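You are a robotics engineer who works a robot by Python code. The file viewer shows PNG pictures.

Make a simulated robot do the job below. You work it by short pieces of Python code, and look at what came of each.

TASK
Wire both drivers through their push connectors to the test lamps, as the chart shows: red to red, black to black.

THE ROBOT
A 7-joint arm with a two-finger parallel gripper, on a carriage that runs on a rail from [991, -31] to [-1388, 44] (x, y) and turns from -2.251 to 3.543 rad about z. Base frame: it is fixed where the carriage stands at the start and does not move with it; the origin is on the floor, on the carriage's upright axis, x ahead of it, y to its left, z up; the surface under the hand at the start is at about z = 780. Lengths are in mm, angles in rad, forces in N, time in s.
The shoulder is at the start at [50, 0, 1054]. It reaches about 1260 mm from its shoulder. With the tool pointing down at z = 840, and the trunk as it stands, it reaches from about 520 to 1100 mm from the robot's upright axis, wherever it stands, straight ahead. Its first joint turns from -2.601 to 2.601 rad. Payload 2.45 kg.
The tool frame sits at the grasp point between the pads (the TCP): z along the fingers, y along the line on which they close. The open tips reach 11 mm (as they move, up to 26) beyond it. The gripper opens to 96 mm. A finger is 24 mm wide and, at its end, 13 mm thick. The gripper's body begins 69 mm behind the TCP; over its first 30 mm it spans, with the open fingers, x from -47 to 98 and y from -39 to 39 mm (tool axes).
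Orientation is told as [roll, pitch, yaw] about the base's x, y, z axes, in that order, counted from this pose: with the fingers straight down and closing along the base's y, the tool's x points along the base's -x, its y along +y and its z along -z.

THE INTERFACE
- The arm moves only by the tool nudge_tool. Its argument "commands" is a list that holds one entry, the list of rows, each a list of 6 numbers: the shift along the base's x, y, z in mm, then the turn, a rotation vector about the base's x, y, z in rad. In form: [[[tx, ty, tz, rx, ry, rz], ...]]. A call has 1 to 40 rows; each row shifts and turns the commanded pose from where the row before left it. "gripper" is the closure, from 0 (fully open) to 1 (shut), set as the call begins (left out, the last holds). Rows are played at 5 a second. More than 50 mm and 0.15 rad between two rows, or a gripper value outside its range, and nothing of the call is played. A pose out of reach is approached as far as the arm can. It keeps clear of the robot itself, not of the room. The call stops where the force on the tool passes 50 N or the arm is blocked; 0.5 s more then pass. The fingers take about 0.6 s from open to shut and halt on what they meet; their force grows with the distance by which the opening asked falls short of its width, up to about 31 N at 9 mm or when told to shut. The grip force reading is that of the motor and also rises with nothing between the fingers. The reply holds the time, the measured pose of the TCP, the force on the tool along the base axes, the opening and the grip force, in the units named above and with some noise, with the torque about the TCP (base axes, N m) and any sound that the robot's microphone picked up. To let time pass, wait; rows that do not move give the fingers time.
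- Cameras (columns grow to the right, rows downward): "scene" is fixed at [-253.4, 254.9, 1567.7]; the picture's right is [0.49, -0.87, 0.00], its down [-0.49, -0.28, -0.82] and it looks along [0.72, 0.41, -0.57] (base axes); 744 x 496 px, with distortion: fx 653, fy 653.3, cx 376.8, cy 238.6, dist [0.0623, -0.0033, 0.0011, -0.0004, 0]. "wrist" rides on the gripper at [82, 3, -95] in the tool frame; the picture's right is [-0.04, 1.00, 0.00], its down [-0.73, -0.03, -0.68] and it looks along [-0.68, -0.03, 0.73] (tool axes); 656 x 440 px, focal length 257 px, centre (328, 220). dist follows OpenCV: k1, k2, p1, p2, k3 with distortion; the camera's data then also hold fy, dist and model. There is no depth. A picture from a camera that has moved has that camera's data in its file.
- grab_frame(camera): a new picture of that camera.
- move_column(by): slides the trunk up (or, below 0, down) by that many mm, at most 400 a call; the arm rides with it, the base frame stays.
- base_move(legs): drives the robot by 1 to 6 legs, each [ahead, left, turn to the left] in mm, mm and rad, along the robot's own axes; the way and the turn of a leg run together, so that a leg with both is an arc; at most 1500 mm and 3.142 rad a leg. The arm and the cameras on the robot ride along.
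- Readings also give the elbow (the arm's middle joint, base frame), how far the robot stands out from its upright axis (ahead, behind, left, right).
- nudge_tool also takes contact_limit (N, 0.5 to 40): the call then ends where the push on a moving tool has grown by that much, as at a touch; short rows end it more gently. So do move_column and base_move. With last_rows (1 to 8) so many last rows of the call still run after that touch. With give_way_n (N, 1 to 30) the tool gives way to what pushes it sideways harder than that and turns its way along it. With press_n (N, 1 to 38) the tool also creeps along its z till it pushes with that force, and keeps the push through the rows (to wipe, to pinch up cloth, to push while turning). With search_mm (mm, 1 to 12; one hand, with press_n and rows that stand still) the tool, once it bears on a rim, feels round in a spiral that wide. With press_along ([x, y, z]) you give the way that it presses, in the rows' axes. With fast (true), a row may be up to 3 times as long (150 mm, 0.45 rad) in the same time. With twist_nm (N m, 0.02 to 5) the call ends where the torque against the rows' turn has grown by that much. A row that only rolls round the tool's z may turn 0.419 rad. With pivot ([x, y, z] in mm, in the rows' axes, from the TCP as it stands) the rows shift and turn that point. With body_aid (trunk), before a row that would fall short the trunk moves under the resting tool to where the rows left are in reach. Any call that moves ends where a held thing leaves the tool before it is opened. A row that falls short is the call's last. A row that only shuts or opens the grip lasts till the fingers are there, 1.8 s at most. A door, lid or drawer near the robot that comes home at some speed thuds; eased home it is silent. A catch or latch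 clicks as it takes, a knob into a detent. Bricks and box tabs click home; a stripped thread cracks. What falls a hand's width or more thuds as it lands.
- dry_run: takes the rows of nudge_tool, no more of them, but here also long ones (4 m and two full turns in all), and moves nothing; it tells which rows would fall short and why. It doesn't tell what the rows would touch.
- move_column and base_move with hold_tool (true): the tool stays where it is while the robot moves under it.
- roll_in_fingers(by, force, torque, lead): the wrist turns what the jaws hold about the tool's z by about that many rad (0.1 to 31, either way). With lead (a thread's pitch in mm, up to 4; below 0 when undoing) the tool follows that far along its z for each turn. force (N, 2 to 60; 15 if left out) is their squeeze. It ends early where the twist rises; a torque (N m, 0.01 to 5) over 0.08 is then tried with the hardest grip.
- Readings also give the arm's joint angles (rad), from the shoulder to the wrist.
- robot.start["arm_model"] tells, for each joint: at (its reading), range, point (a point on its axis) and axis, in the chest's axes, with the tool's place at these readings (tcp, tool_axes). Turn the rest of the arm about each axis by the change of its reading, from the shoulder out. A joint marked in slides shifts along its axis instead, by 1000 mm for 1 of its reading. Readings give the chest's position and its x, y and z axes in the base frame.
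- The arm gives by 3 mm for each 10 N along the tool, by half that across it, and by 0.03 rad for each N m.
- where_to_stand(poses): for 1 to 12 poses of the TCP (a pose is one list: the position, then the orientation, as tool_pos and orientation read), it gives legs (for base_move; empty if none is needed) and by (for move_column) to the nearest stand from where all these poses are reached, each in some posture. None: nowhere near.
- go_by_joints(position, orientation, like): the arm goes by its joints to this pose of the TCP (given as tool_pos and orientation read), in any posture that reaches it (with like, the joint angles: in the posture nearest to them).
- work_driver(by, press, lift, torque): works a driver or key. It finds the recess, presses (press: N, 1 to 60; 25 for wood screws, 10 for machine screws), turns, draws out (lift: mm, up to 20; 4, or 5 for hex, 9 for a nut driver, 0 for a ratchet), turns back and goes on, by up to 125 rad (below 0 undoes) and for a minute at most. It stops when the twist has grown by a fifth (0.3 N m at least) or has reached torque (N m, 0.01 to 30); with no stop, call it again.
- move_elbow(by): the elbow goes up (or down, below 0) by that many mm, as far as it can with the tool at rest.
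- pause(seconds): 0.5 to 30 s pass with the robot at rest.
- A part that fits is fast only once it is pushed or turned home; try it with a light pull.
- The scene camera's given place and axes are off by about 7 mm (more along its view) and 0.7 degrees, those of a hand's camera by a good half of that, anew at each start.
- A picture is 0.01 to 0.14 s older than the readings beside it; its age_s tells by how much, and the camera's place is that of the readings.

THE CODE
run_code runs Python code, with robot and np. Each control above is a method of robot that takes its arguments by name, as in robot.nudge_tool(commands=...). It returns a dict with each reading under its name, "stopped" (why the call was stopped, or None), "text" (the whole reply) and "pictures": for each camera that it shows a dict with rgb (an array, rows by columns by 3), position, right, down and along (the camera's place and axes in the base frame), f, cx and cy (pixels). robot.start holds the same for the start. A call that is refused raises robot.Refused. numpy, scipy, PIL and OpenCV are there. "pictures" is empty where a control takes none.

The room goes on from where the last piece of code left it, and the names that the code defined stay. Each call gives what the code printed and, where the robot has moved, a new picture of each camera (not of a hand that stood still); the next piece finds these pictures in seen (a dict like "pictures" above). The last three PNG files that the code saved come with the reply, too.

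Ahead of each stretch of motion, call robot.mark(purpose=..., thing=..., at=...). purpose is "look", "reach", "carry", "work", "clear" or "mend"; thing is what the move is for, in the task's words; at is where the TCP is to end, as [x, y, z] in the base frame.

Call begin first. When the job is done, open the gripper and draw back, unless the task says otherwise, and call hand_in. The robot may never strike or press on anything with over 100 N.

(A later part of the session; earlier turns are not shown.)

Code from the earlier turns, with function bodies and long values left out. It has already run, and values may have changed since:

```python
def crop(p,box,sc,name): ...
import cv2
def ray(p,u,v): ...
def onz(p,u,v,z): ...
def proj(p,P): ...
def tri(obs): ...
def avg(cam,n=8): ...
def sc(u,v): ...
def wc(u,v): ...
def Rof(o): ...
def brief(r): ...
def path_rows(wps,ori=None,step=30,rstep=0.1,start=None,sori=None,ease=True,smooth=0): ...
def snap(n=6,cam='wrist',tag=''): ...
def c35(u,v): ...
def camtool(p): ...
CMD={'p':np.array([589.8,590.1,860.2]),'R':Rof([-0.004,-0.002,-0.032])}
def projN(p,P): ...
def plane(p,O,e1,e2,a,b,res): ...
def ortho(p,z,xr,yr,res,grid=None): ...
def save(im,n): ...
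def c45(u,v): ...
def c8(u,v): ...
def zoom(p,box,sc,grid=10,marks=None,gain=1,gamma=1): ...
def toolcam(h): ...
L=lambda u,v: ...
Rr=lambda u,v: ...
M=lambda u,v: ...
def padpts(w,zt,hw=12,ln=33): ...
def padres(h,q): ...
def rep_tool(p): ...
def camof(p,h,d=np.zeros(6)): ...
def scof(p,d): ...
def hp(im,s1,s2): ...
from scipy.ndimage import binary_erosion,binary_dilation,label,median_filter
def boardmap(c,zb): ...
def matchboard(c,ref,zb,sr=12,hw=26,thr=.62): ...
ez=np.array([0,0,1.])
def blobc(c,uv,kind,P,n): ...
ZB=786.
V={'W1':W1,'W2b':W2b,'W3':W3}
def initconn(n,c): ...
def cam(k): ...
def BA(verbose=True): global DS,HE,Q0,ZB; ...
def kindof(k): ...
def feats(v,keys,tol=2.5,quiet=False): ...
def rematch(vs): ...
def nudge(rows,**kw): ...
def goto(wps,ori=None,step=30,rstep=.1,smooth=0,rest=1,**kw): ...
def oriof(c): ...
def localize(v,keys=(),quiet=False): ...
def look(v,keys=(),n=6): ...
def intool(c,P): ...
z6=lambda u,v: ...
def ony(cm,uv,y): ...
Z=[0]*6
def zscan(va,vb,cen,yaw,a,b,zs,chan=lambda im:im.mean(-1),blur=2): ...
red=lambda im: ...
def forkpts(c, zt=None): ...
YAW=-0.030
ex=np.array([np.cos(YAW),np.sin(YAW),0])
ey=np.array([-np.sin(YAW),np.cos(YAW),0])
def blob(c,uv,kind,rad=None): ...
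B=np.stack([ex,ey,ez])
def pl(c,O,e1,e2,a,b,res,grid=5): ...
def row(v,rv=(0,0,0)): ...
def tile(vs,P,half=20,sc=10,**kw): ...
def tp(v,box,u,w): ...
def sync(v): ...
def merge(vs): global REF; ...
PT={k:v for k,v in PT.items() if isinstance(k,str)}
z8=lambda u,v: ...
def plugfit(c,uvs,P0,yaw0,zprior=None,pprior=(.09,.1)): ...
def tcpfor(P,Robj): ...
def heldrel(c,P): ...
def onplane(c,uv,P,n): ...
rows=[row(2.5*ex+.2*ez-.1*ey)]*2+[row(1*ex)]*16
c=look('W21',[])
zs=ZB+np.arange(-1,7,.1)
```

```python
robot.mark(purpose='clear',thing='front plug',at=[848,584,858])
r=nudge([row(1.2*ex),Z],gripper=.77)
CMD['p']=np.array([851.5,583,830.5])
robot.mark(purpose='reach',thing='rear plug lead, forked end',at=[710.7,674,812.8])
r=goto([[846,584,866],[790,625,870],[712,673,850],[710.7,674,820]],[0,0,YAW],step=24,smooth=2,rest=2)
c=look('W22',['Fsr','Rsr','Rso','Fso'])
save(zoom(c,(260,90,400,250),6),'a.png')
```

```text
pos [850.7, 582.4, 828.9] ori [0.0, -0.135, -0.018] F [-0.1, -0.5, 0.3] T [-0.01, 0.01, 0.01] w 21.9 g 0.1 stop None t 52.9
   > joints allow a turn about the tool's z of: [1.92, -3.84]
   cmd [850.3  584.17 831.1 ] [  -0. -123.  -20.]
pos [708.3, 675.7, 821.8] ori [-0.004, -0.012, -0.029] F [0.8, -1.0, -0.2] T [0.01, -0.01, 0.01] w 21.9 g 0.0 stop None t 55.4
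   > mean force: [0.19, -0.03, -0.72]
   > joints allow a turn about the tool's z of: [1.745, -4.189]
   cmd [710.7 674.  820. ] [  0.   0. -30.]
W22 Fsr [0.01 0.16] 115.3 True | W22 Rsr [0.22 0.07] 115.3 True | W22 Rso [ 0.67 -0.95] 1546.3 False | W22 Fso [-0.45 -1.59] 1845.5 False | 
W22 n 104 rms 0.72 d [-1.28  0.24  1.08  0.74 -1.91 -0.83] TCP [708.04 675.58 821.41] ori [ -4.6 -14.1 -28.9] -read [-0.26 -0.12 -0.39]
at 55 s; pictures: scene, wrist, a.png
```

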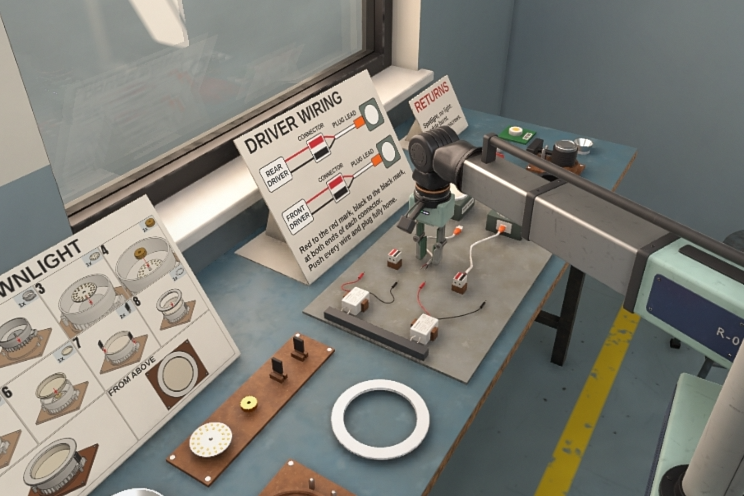

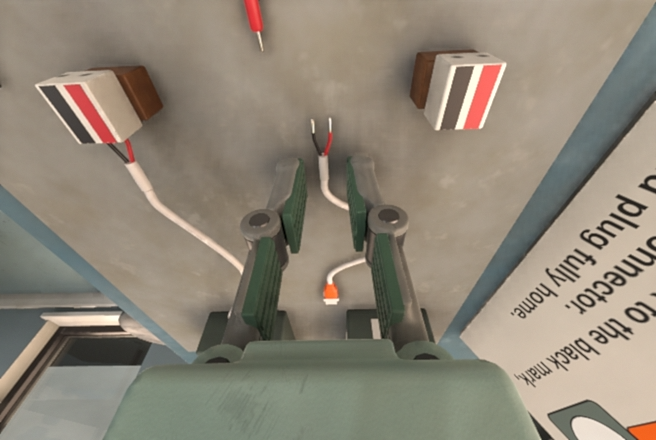

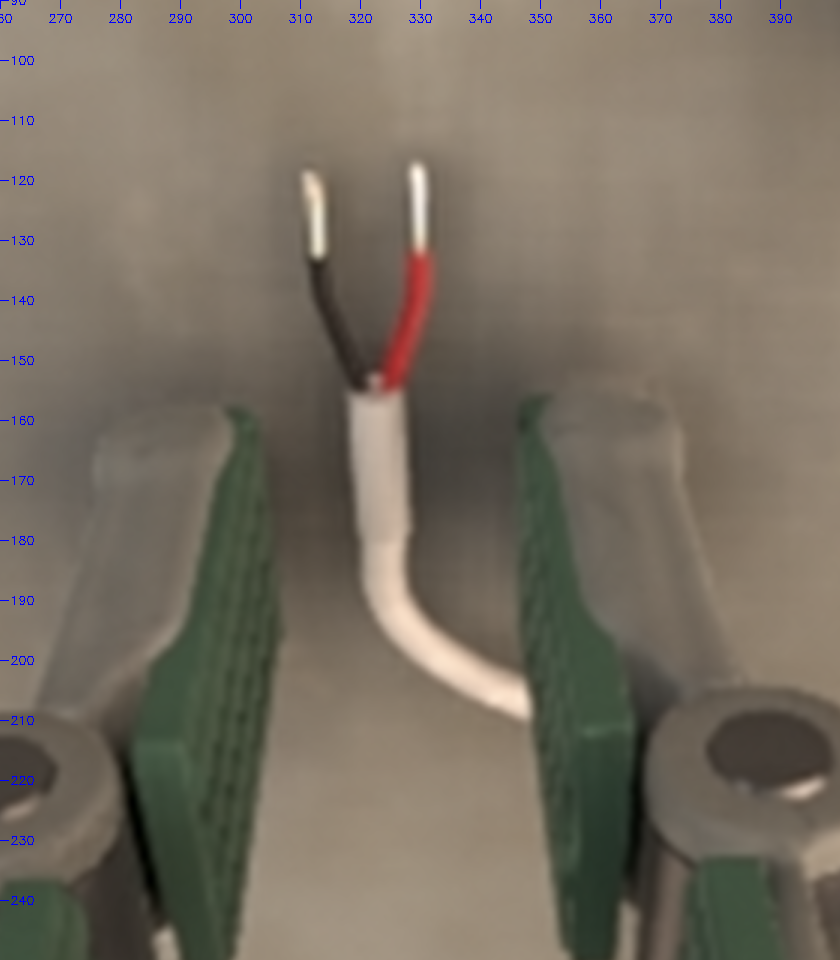

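```python
def sync(v,rot=True):
    c=cam(v);CMD['p']=c['t'].copy()
    if rot: CMD['R']=Rof(oriof(c))
def forkpts(c):
    im=c['rgb'];out=[]
    s=cv2.resize(im[110:142,305:340].astype(np.float32),None,fx=8,fy=8,interpolation=cv2.INTER_CUBIC)
    g=s[...,1];m=g>(np.median(g)+g.max())/2-10;lab,n=label(m)
    idx=np.argsort([-(lab==i+1).sum()*(not (lab[0]==i+1).any()) for i in range(n)])[:2]
    for i in idx:
        J,I=np.nonzero(lab==i+1);U=(I+.5)/8-.5+305;Vv=(J+.5)/8-.5+110;k=np.polyfit(Vv,U,1)
        out.append([[np.polyval(k,Vv.min()),Vv.min()],[np.polyval(k,Vv.max()),Vv.max()]])
    return np.array(sorted(out,key=lambda o:o[0][0]))
tw=np.mean([onz(c,*uv,ZB+2.5) for uv in forkpts(c)[:,0]],0);T=tw+31*ex;T[2]=812.9;print(tw,T)
sync('W22')
r=goto([T+[0,0,4],T],[0,0,YAW],step=3.5,smooth=1,rest=2)
c=look('W23',['Fsr','Rsr'])
print([intool(c,onz(c,*uv,ZB+2.5)) for uv in forkpts(c)[:,0]])
```

```text
[679.7  675.27 788.2 ] [710.69 674.34 812.9 ]
pos [712.7, 673.6, 812.7] ori [0.001, 0.001, -0.029] F [0.1, -0.3, 1.4] T [-0.02, -0.04, 0.03] w 21.9 g 0.1 stop None t 56.7
   > mean force: [-0.22, 0.15, 2.14]
   > joints allow a turn about the tool's z of: [1.745, -4.189]
   cmd [710.69 674.34 812.9 ] [ -0.   0. -30.]
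W23 Fsr [-0.21 -0.09] 116.8 True | W23 Rsr [0.3  0.02] 116.8 True | 
W23 n 100 rms 0.77 d [-0.54 -0.38 -0.17 -0.57  0.96 -1.35] TCP [712.73 673.09 812.29] ori [  0.9   0.2 -28.9] -read [ 0.03 -0.51 -0.41]
[array([33.1 , -3.07, 24.1 ]), array([33.1 ,  5.51, 24.11])]
at 57 s; pictures: scene, wrist
```

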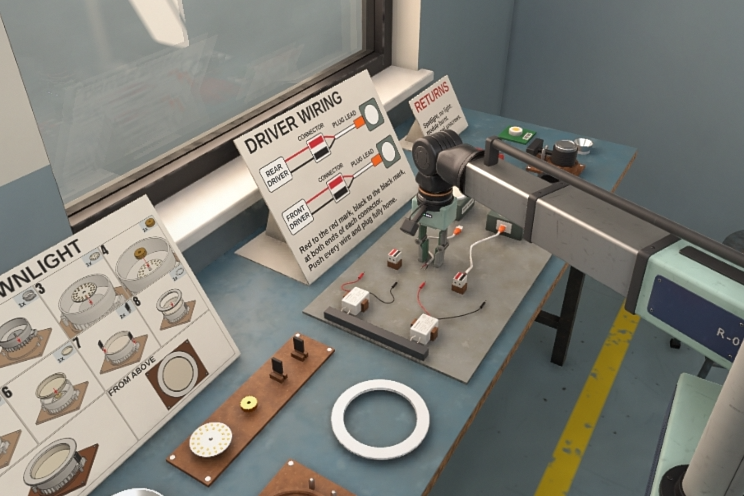

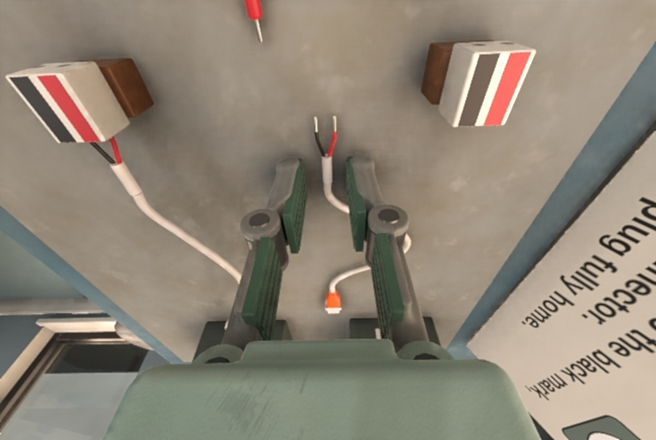

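```python
r=nudge([row(-1.6*ex+1.1*ey+1.1*ez),Z,Z])
if r['force'][2]<2:
    r=nudge([Z]*3,gripper=1)
c=look('W24',['Fsr','Rsr'])
print([intool(c,onz(c,*uv,ZB+2.5)) for uv in forkpts(c).reshape(-1,2)])
save(zoom(c,(260,90,400,250),6),'a.png')
```

```text
pos [712.3, 675.6, 813.4] ori [0.001, 0.001, -0.029] F [0.0, 0.0, -0.4] T [0.0, -0.04, 0.0] w 21.9 g 0.1 stop None t 57.4
   > mean force: [0.28, 0.2, 1.0]
   > joints allow a turn about the tool's z of: [1.745, -4.189]
   cmd [709.12 675.49 814.  ] [ -0.   0. -30.]
pos [712.2, 675.7, 813.4] ori [0.001, 0.001, -0.029] F [-0.4, 0.5, -0.5] T [0.0, 0.01, -0.02] w 7.4 g 31.1 stop None t 58.6
   > mean force: [0.07, 0.19, 0.09]
   > joints allow a turn about the tool's z of: [1.745, -4.189]
   cmd [709.12 675.49 814.  ] [ -0.   0. -30.]
W24 Fsr [-0.28 -0.19] 117.1 True | W24 Rsr [ 0.34 -0.14] 116.8 True | 
W24 n 97 rms 0.75 d [ 0.06  0.18 -0.84  1.55  0.28 -0.82] TCP [712.18 673.94 812.3 ] ori [  0.4  -0.1 -29. ] -read [-0.02 -1.76 -1.1 ]
[array([32.42, -4.  , 24.09]), array([25.58, -4.02, 24.09]), array([32.36,  4.69, 24.1 ]), array([25.18,  4.76, 24.1 ])]
at 59 s; pictures: scene, wrist, a.png
```

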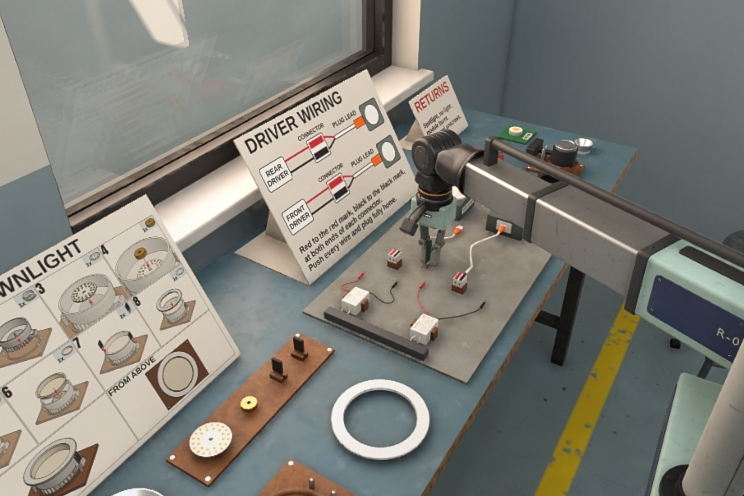

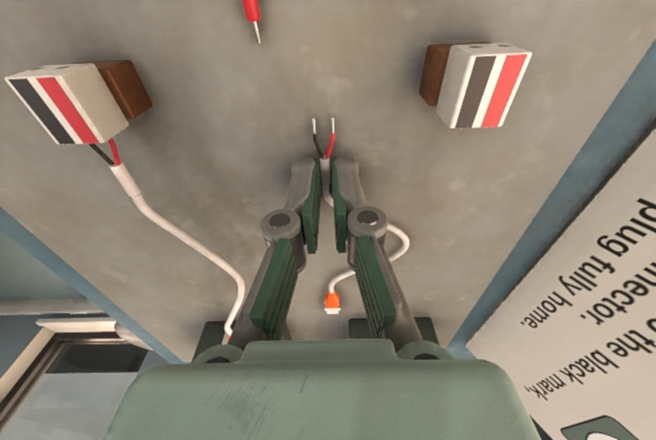

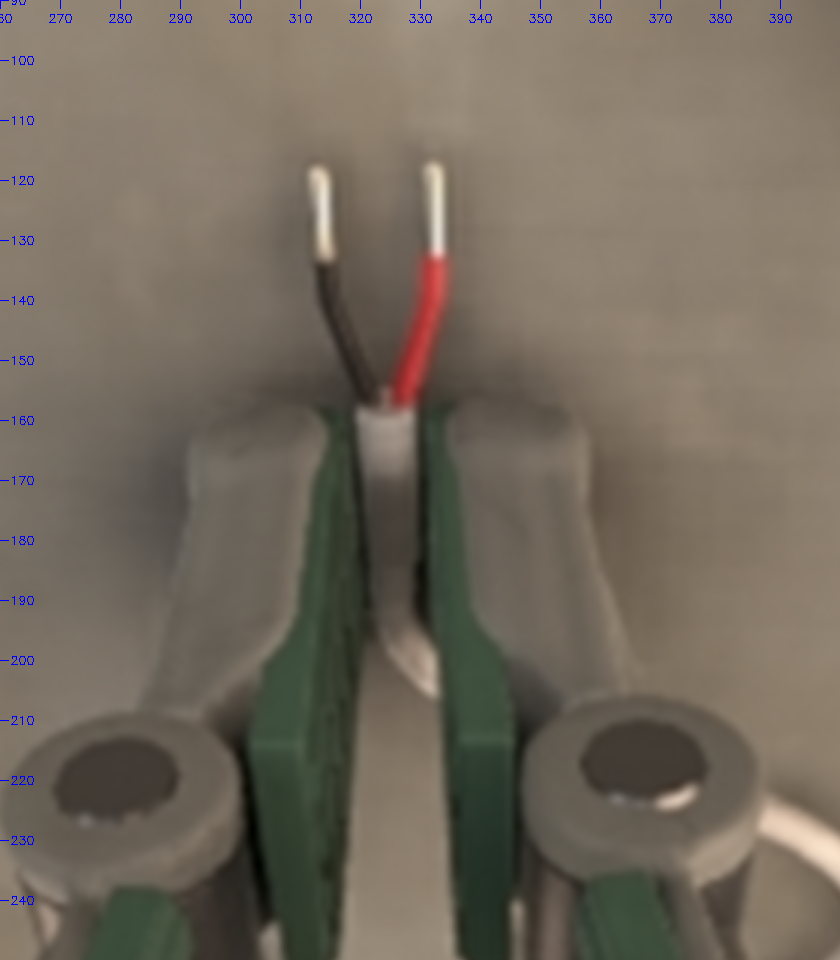

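```python
FP0=forkpts(c);tips=np.array([intool(c,onz(c,*uv,ZB+2.5)) for uv in FP0[:,0]])
HELD={'p':tips.mean(0),'R':c['R'].T@Rof([0,0,oriof(c)[2]-.008]).as_matrix()}
HR=(PT['Rhr']+PT['Rhb'])/2;CR=HR+11.55*ex+8.25*ez;face=HR+22.85*ex
T,o=tcpfor(face+6*ex,B.T);print(T,o)
CMD['p']=np.array([710.8,674.5,812.7])
robot.mark(purpose='carry',thing='rear plug lead, forked end',at=list(map(float,T)))
r=goto([CMD['p']+[1,4,20],T+6*ex+[0,-4,1],T],o,step=10,smooth=2,rest=2)
c=look('W25',['Rsr','Rsb','Rhr','Rhb','Rso']);heldrel(c,face);print(forkpts(c)-FP0)
save(np.vstack([pl(c,CR,ex,ey,(-16,40),(-12,12),.05),pl(c,CR-8.25*ez,ex,ey,(-16,40),(-12,12),.05)]),'a.png')
```

```text
[714.64 727.38 833.88] [ 0.   -0.   -0.02]
pos [714.2, 728.7, 835.3] ori [0.001, 0.001, -0.029] F [0.4, -0.1, 0.4] T [-0.02, -0.02, -0.03] w 7.4 g 30.8 stop None t 60.7
   > mean force: [0.02, 0.08, -0.26]
   > joints allow a turn about the tool's z of: [1.745, -4.189]
   cmd [714.64 727.38 833.88] [  0.  -0. -22.]
W25 Rsr [0.3  0.12] 110.8 True | W25 Rsb [-0.69 -0.6 ] 103.8 False | W25 Rhr [ -3.98 -13.68] 1730.3 False | W25 Rhb [ -2.17 -14.25] 2063.0 False | W25 Rso [-0.11  0.01] 71.3 True | 
W25 n 84 rms 0.89 d [-0.21  0.27 -0.57 -0.27  0.21 -2.35] TCP [714.37 727.41 834.42] ori [  0.9   0.3 -28.7] -read [ 0.17 -1.29 -0.88]
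held rel [5.72 0.25 0.55] ang [ 1.  0. -7.]
[[[-0.02 -0.12]
  [-0.07  0.  ]]

 [[-0.06 -0.12]
  [ 0.07  0.  ]]]
at 61 s; pictures: scene, wrist, a.png
```

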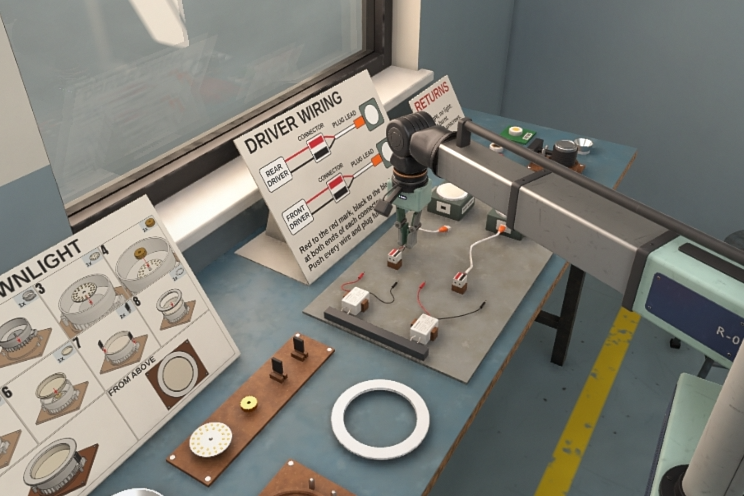

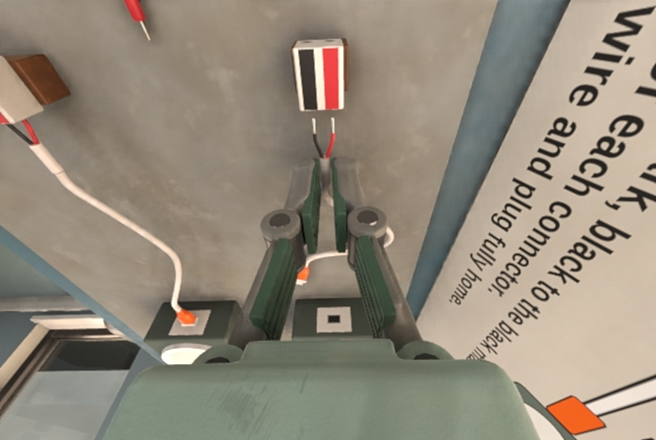

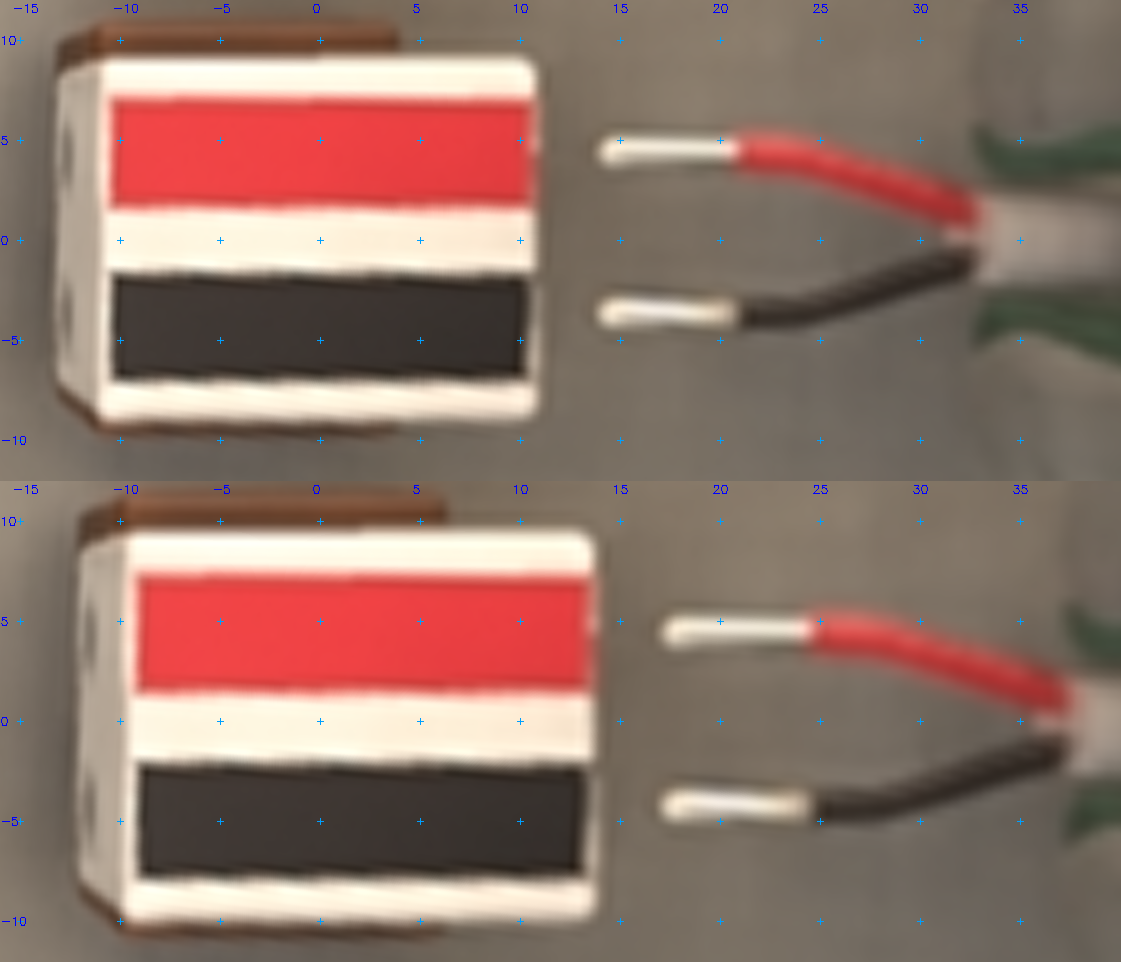

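```python
robot.mark(purpose='work',thing='rear plug lead, forked end',at=list(map(float,c['t']-13.2*ex)))
r=nudge([row(-2*ex-.5*ez-.1*ey),row(-2*ex-.2*ez-.1*ey)]+[row(-1*ex)]*17,contact_limit=18)
c=look('W26',['Rsr','Rhr','Rhb','Rso']);e,a=heldrel(c,face)
save(np.hstack([zoom(cam(v),(295,110,355,200),7) for v in('W25','W26')]),'b.png')
```

```text
pos [700.5, 727.2, 832.4] ori [0.007, -0.013, -0.026] F [14.9, 1.7, 0.2] T [0.07, -0.39, -0.09] w 7.4 g 31.2 stop None t 65.0
   > joints allow a turn about the tool's z of: [1.745, -4.189]
   > heard: snap
   cmd [693.64 727.81 833.18] [  0.  -0. -22.]
W26 Rsr [0.2  1.76] 115.9 True | W26 Rhr [ 0.05 -0.18] 7.2 True | W26 Rhb [ 0.24 -0.  ] 6.6 True | W26 Rso [-0.1   0.19] 71.0 True | 
W26 n 90 rms 0.79 d [-0.64  0.6   0.98 -0.71  1.05 -0.3 ] TCP [700.93 727.24 832.85] ori [  6.9 -13.3 -25.1] -read [0.43 0.04 0.45]
held rel [-7.38 -0.29 -1.45] ang [  7. -13.  -3.]
at 65 s; pictures: scene, wrist, b.png
```

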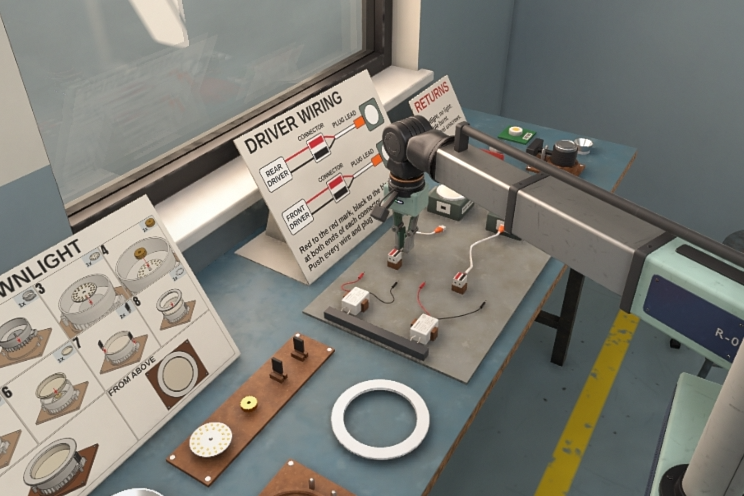

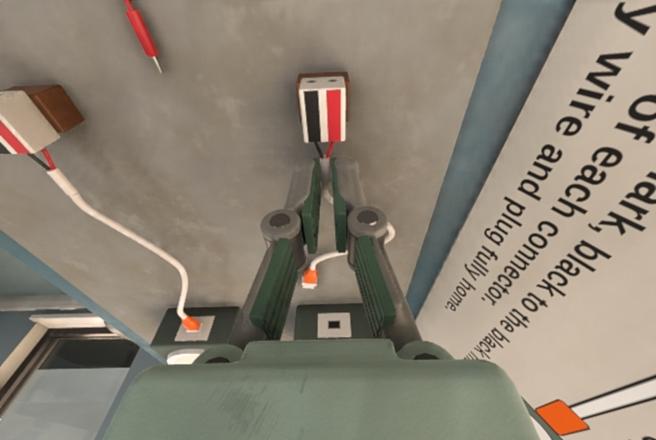

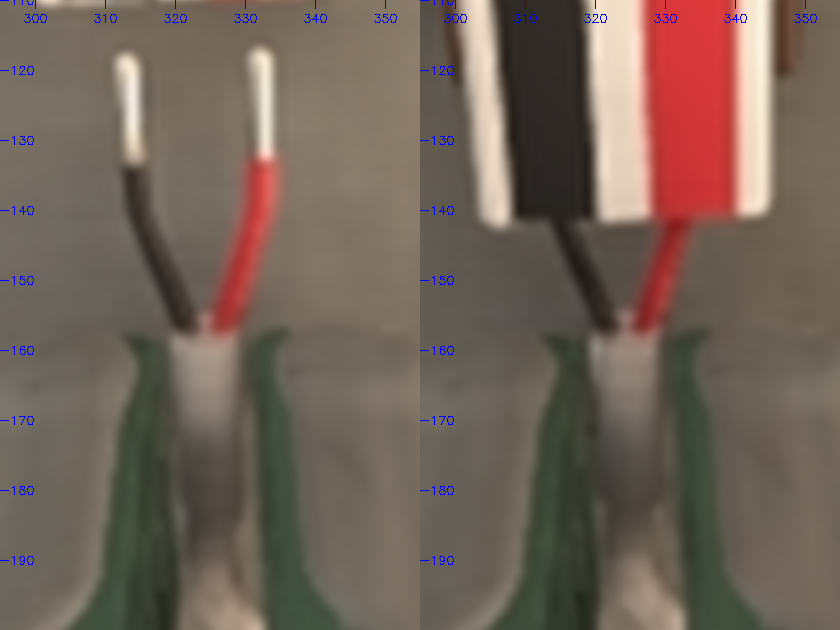

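```python
r=nudge([row(3.2*ex),row(3.2*ex),row(2*ex),row(1.5*ex)]+[Z]*3)
c=look('W27',['Rhr','Rhb','Rso']);e,a=heldrel(c,face)
V['S27']=avg('scene',6)
save(np.vstack([ortho(cam(v),ZB+8,(770,880),(670,740),.14,10) for v in('W27','S27')]),'a.png')
```

```text
pos [700.9, 727.3, 831.9] ori [0.006, 0.004, -0.021] F [-2.7, 2.8, 0.8] T [0.04, 0.06, -0.04] w 7.4 g 30.8 stop None t 66.6
   > mean force: [-2.26, 1.66, -0.69]
   > joints allow a turn about the tool's z of: [1.745, -4.189]
   cmd [703.54 727.52 833.18] [  0.  -0. -22.]
W27 Rhr [ 0.07 -0.26] 7.1 True | W27 Rhb [ 0.28 -0.08] 6.7 True | W27 Rso [0.07 0.08] 71.2 True | 
W27 n 93 rms 0.84 d [ 0.24  0.64  0.76 -0.01 -0.52 -1.48] TCP [701.29 727.3  832.31] ori [  6.8   4.6 -21.9] -read [0.39 0.   0.41]
held rel [-7.46 -0.33 -1.41] ang [6. 5. 0.]
at 67 s; pictures: scene, wrist, a.png
```

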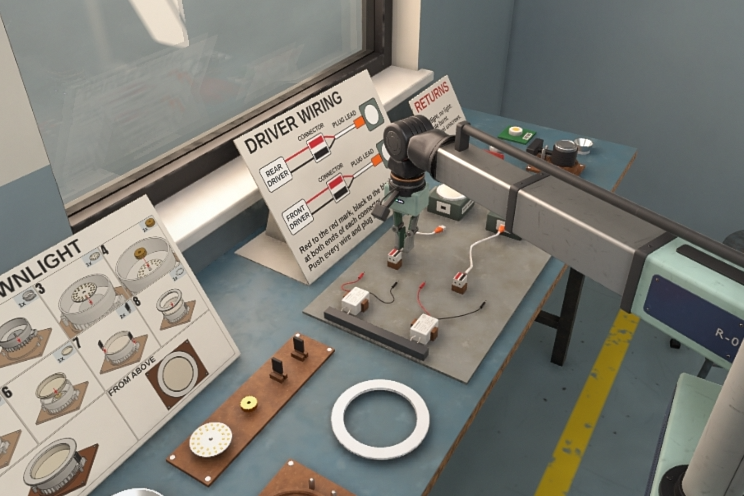

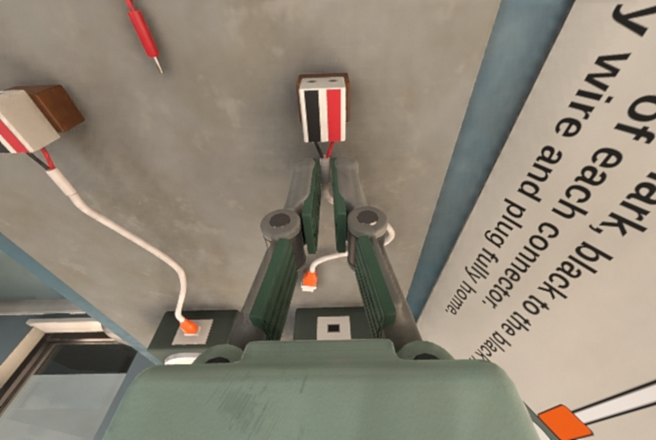

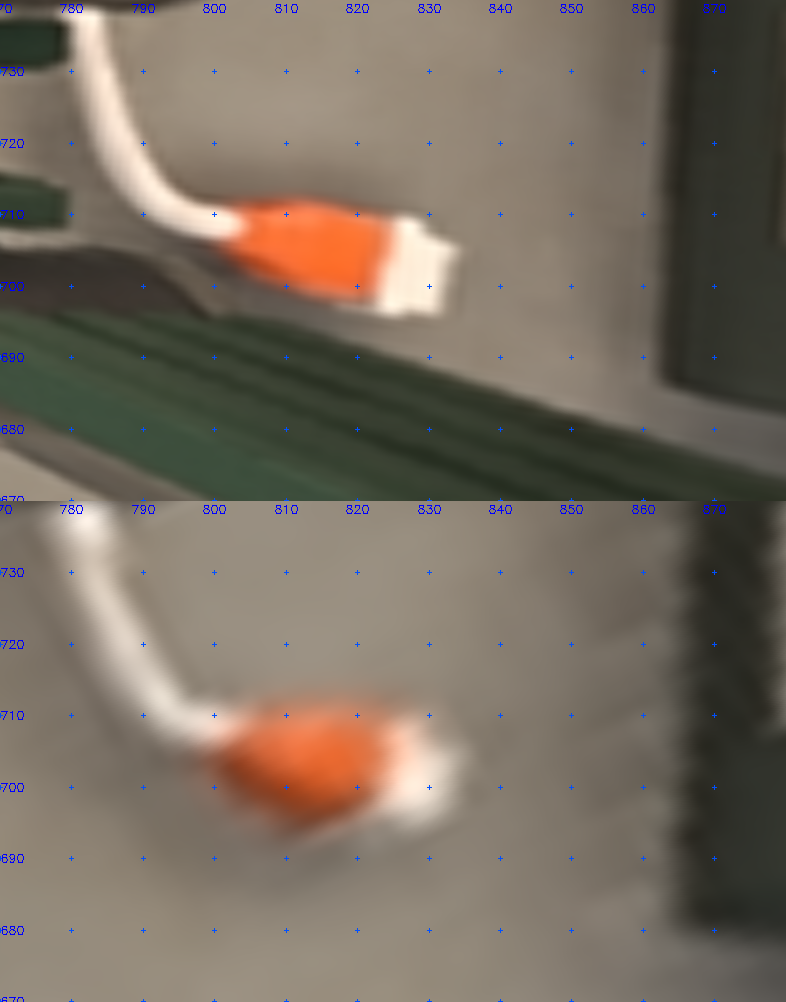

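```python
robot.mark(purpose='clear',thing='rear plug lead, forked end',at=[702,727.5,850])
r=nudge([row(-1*ex),Z],gripper=.74)
robot.mark(purpose='reach',thing='rear plug',at=[810,706.5,813])
r=goto([[703,727.5,856],[760,718,862],[806,707.5,852],[808,707,832]],[0,0,-.27],step=20,smooth=2,rest=2)
c=look('W28',[])
save(zoom(c,(270,120,390,250),8),'a.png')
```

```text
pos [701.9, 725.8, 833.7] ori [0.0, 0.001, -0.02] F [0.8, 0.1, 0.1] T [0.02, 0.0, -0.02] w 25.3 g 0.1 stop None t 67.7
   > joints allow a turn about the tool's z of: [1.745, -4.189]
   cmd [702.54 727.55 833.18] [  0.  -0. -22.]
pos [805.4, 707.1, 828.7] ori [0.003, 0.005, -0.268] F [-0.5, 0.1, 0.1] T [0.01, -0.02, 0.02] w 25.3 g 0.0 stop None t 69.8
   > mean force: [0.56, -0.13, -0.28]
   > joints allow a turn about the tool's z of: [1.571, -4.189]
   cmd [808. 707. 832.] [   0.    0. -270.]

W28 n 53 rms 0.99 d [ 0.44  0.56 -0.13  0.96  0.07 -0.3 ] TCP [807.08 706.92 829.93] ori [   3.     3.1 -269.1] -read [ 1.68 -0.18  1.23]
at 70 s; pictures: scene, wrist, a.png
```

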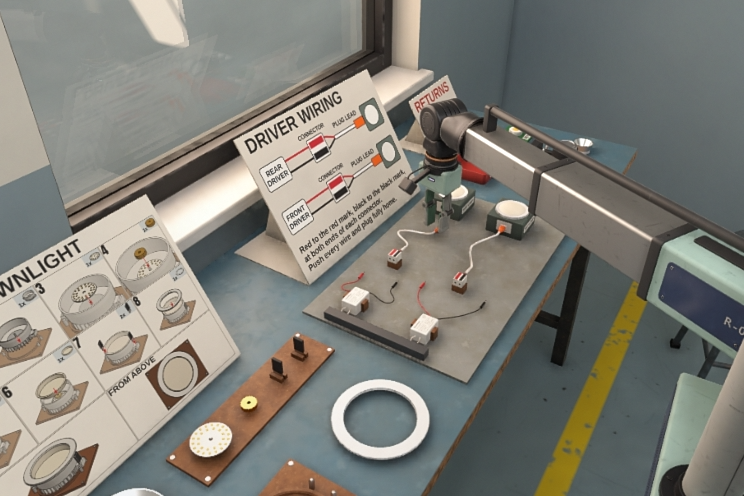

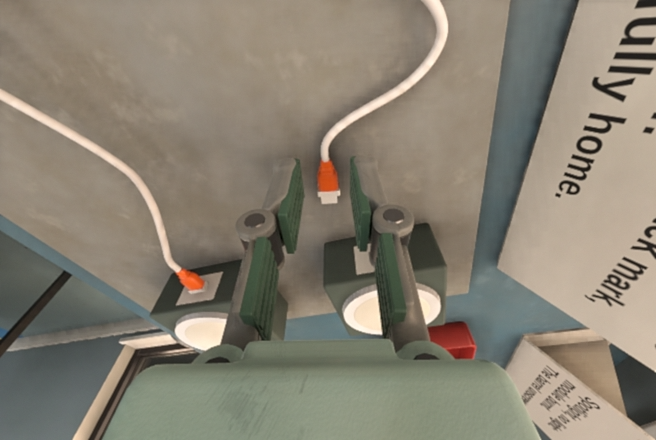

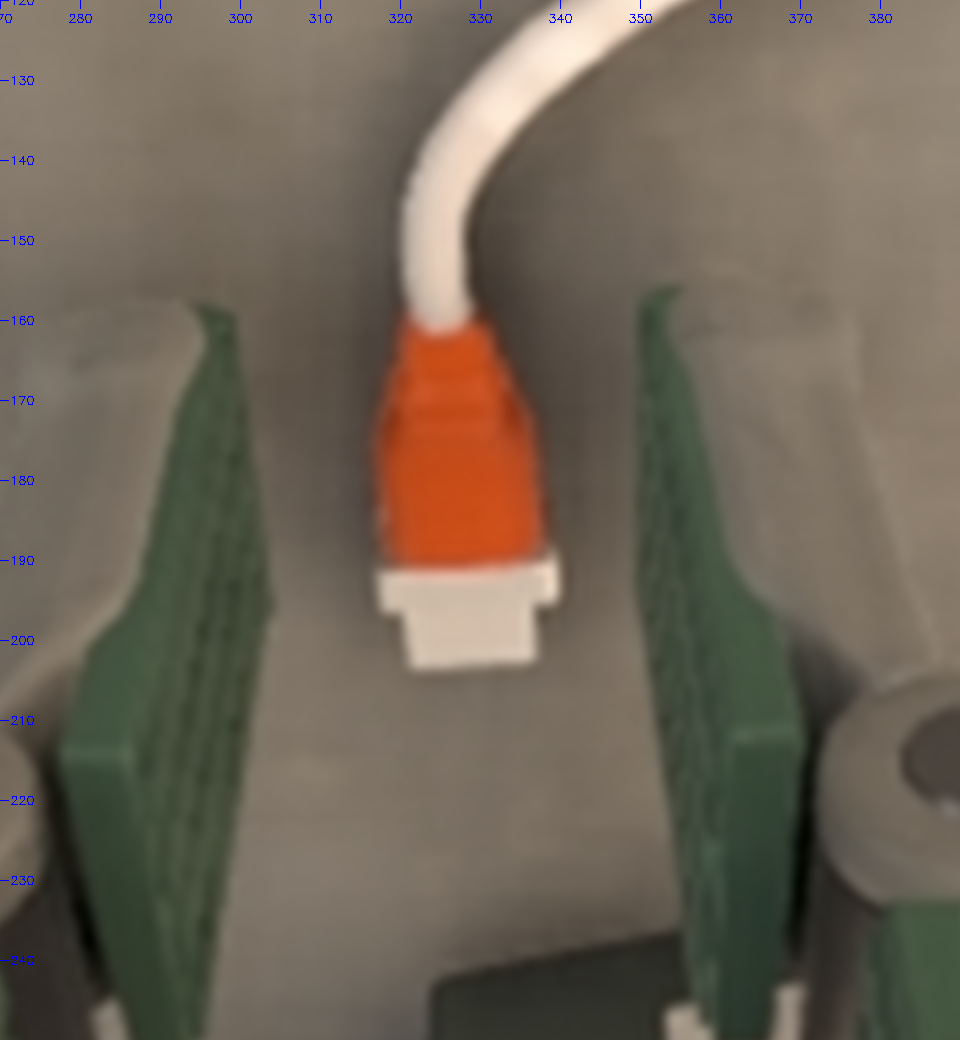

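```python
uv=np.array([z8(*q) for q in[(377,570),(558,562),(380,612),(559,604),(409,671),(539,663),(440,336)]])
x=plugfit(c,uv,[826,702,ZB+4],-.25,(ZB+4.2,.1))
ax=np.array([np.cos(x[5]),np.sin(x[5]),0]);T=x[:3]-13.6*ax;T[2]=813.4;print(T)
CMD['p']=np.array([807.5,707,830.0])
r=goto([T+[0,0,8],T],[0,0,x[5]],step=6,smooth=1,rest=2)
c=look('W29',[]);print(intool(c,x[:3]))
```

```text
pose [827.   702.39   4.2 ] [  17.  130. -235.] sd [0.12 0.09 0.1 ] [15.  9.  6.] rms 1.26
[813.77 705.56 813.4 ]
pos [815.6, 704.1, 814.0] ori [0.001, 0.002, -0.235] F [0.2, -0.8, -1.1] T [-0.01, -0.04, -0.01] w 25.3 g 0.1 stop None t 71.3
   > mean force: [-0.04, -0.01, -0.11]
   > joints allow a turn about the tool's z of: [1.745, -4.189]
   cmd [813.77 705.56 813.4 ] [   0.    0. -235.]

W29 n 37 rms 1.18 d [ 1.02 -1.48  0.5   0.63  1.15 -1.15] TCP [815.12 704.35 814.54] ori [   2.6    3.1 -237.2] -read [-0.48  0.25  0.54]
[-12.09   0.82  24.6 ]
at 71 s; pictures: scene, wrist
```

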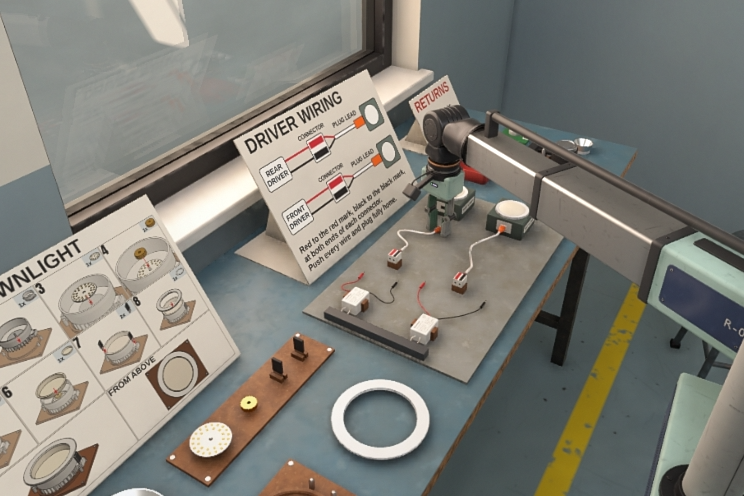

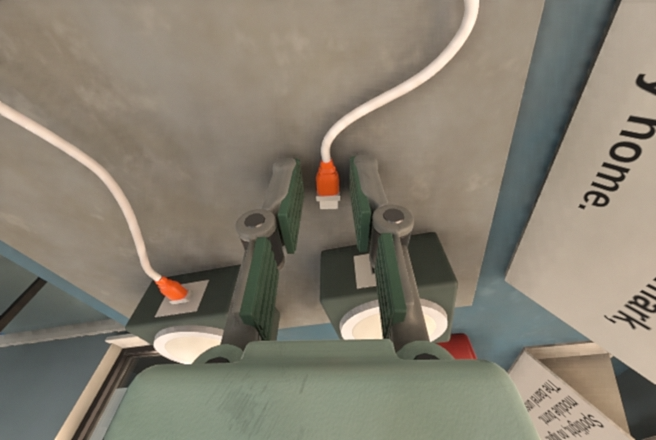

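```python
r=nudge([row(c['R']@[2.0,.8,1.3])])
r=nudge([Z]*3,gripper=1)
c=look('W30');print(intool(c,x[:3]))
save(zoom(c,(270,120,390,250),8),'a.png')
```

```text
pos [813.3, 706.6, 813.7] ori [0.001, 0.002, -0.235] F [0.2, 0.3, -0.4] T [0.03, -0.02, 0.02] w 25.3 g 0.0 stop None t 71.9
   > joints allow a turn about the tool's z of: [1.745, -4.189]
   cmd [812.01 706.81 812.11] [   0.    0. -235.]
pos [813.3, 706.6, 813.7] ori [0.001, 0.002, -0.235] F [0.1, -0.6, -0.2] T [0.02, 0.02, -0.05] w 13.3 g 31.5 stop None t 73.1
   > mean force: [0.0, 0.14, 0.01]
   > joints allow a turn about the tool's z of: [1.745, -4.189]
   cmd [812.01 706.81 812.11] [   0.    0. -235.]

W30 n 37 rms 1.08 d [ 0.58  0.13 -0.52 -0.06  0.02 -1.51] TCP [813.39 705.65 813.39] ori [   1.4    3.4 -238.5] -read [ 0.09 -0.95 -0.31]
[-14.07   0.01  23.44]
at 73 s; pictures: scene, wrist, a.png
```

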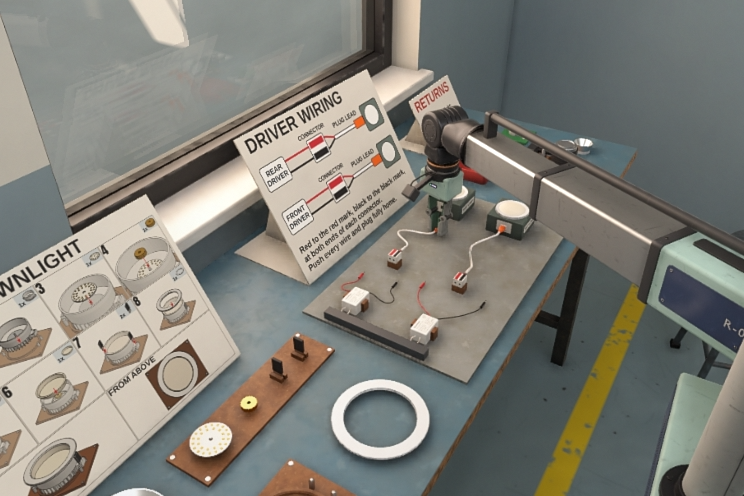

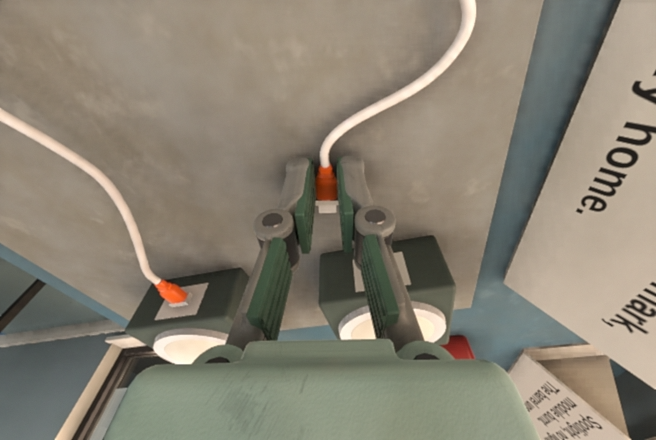

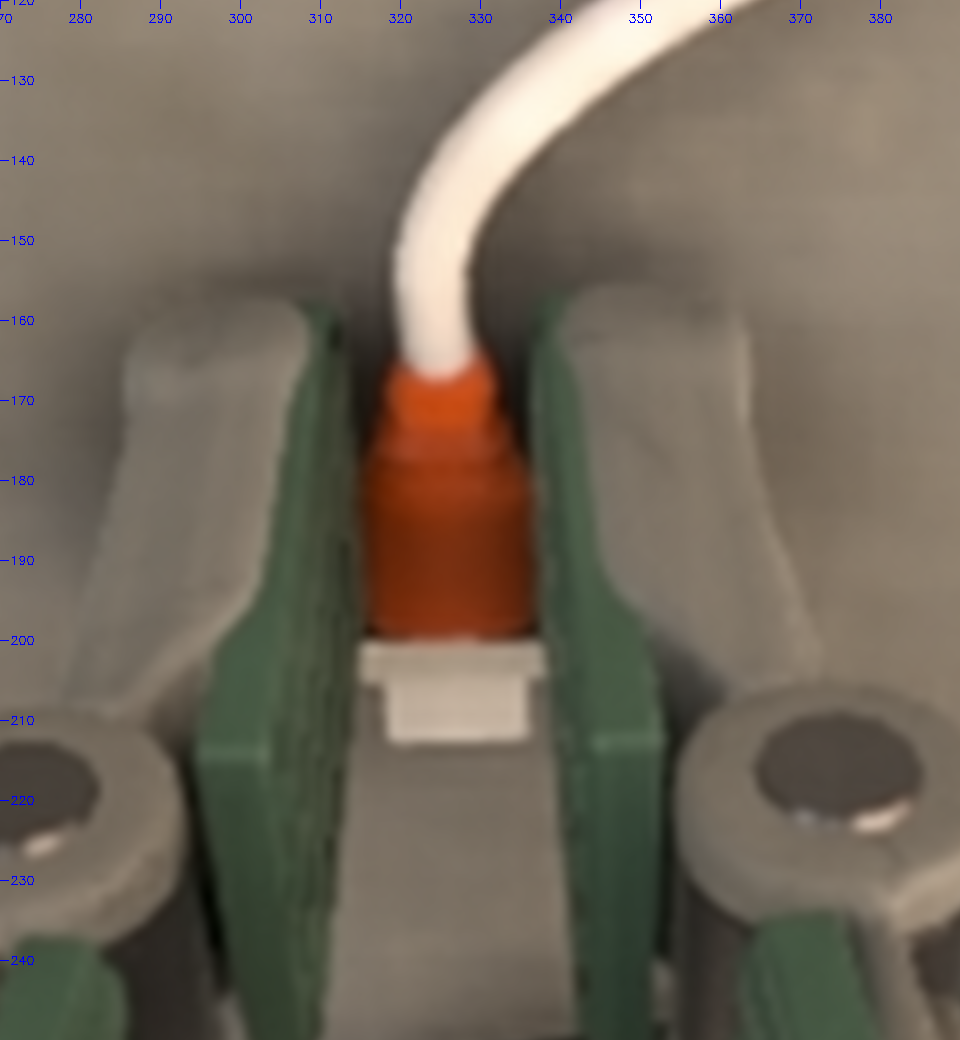

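```python
uv30=np.array([z8(*q) for q in[(357,642),(546,639),(357,684),(546,679),(387,745),(531,741),(438,381)]])
x=plugfit(c,uv30,x[:3],x[5],(ZB+4.15,.1),(.12,.015))
HELD={'p':intool(c,x[:3]+Rof(x[3:]).apply([7.5,0,0])),'R':c['R'].T@Rof([.008,x[4],x[5]]).as_matrix()}
T,o=tcpfor(PT['Rso']-5*ex+.2*ez,B.T);print(T,o,HELD['p'])
CMD['p']=np.array([812.8,706,813.0])
robot.mark(purpose='carry',thing='rear plug',at=list(map(float,T)))
r=goto([CMD['p']+[2,0,16],T-14*ex+1*ez,T],o,step=8,rstep=.06,smooth=2,rest=2)
c=look('W31',[]);heldrel(c,PT['Rso'])
save(zoom(c,(270,120,390,250),8,marks=[projN(c,PT['Rso']+s*6*ey+4.1*ez) for s in(-1,1)]),'a.png')
```

```text
pose [827.35 702.22   4.11] [  14.  124. -245.] sd [0.11 0.08 0.1 ] [13.  7.  5.] rms 1.13
[844.89 723.47 831.39] [-0.01 -0.12 -0.02] [-21.9   -0.12  24.44]
pos [846.5, 723.3, 832.0] ori [-0.007, -0.119, -0.021] F [0.1, -0.4, -0.7] T [-0.01, 0.03, -0.03] w 13.3 g 31.1 stop None t 75.2
   > mean force: [-0.27, -0.36, 0.01]
   > joints allow a turn about the tool's z of: [1.92, -4.014]
   cmd [844.89 723.47 831.39] [  -7. -121.  -23.]

W31 n 15 rms 1.27 d [-0.79  0.11 -2.28  0.19  0.07 -1.41] TCP [845.35 723.18 831.39] ori [  -6.8 -119.8  -22.5] -read [-1.15 -0.12 -0.61]
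held rel [-4.56 -0.25  0.18] ang [1. 1. 0.]
at 75 s; pictures: scene, wrist, a.png
```

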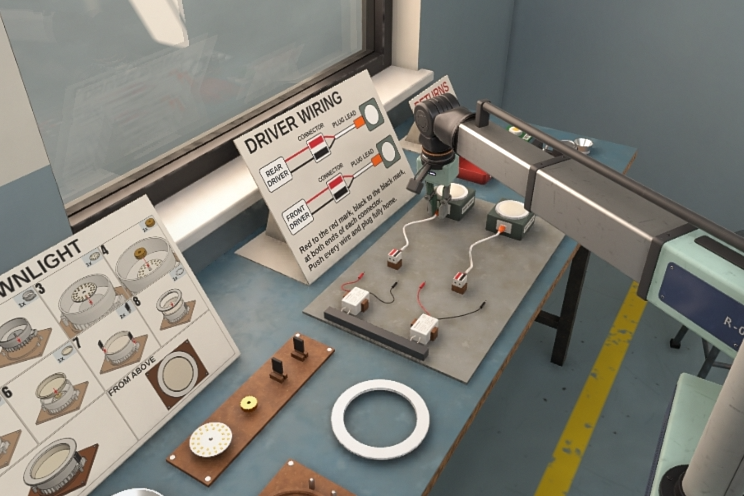

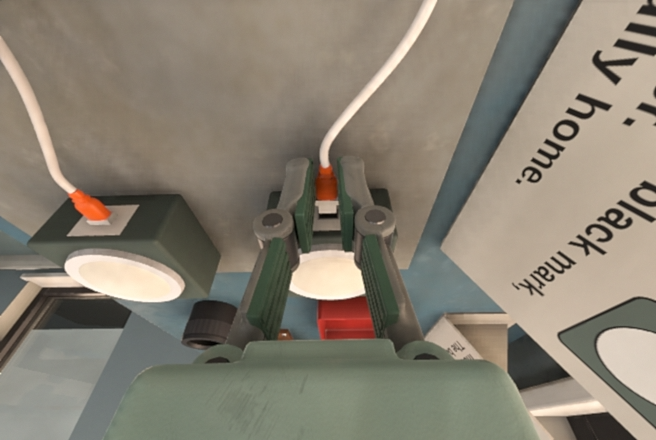

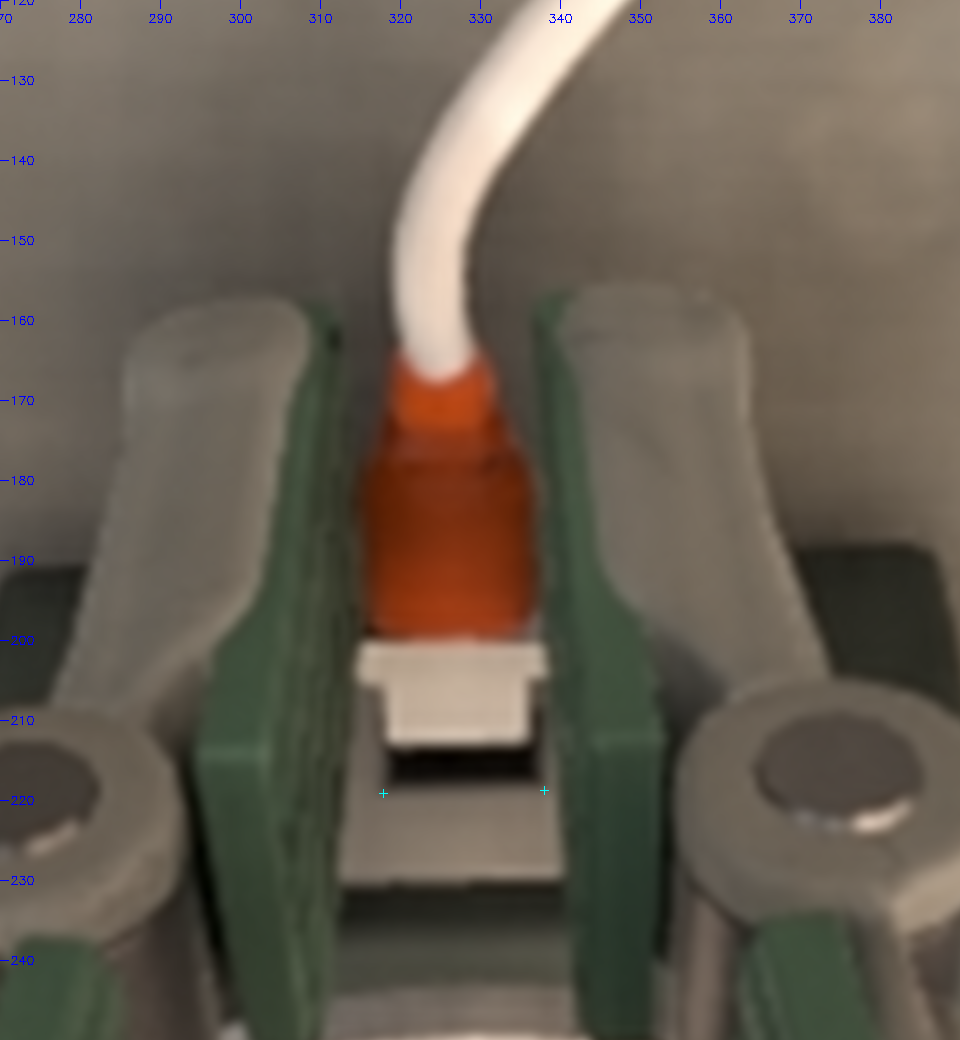

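```python
robot.mark(purpose='work',thing='rear plug',at=list(map(float,c['t']+12*ex)))
r=nudge([row(2.5*ex-.4*ez+.25*ey)]+[row(1*ex)]*16,contact_limit=15)
c=look('W32',[]);heldrel(c,PT['Rso'])
if 'snap' in r['text']:
    back=abs(r['force'][0])/2.3+1.8
    r=nudge([row(-back/3*ex)]*3+[Z]*3)
    c=look('W33',[]);heldrel(c,PT['Rso'])
save(zoom(c,(270,120,390,250),8),'a.png')
```

```text
pos [857.8, 723.5, 831.8] ori [-0.01, -0.11, -0.021] F [-11.5, -2.9, -1.4] T [-0.04, 0.25, 0.02] w 13.3 g 30.7 stop None t 78.8
   > joints allow a turn about the tool's z of: [1.92, -4.014]
   > heard: snap
   cmd [863.39 723.16 830.99] [  -7. -121.  -23.]

W32 n 12 rms 1.23 d [ 1.43 -0.75 -0.86  0.32 -0.17 -0.48] TCP [858.01 723.17 831.28] ori [  -7.7 -109.   -22.4] -read [ 0.21 -0.33 -0.52]
held rel [ 7.87  0.1  -0.2 ] ang [-0. 12.  0.]
pos [857.5, 723.5, 831.5] ori [-0.007, -0.122, -0.023] F [2.2, -1.8, -0.8] T [0.0, -0.06, 0.01] w 13.3 g 31.5 stop None t 80.1
   > mean force: [1.03, -0.81, -0.76]
   > joints allow a turn about the tool's z of: [1.92, -4.014]
   cmd [856.6  723.37 830.99] [  -7. -121.  -23.]

W33 n 13 rms 1.34 d [-0.3   0.2   1.53  0.02  0.32 -1.44] TCP [857.73 723.18 831.13] ori [  -6.4 -123.1  -22.9] -read [ 0.23 -0.32 -0.37]
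held rel [ 7.89  0.12 -0.  ] ang [ 1. -2. -0.]
at 80 s; pictures: scene, wrist, a.png
```

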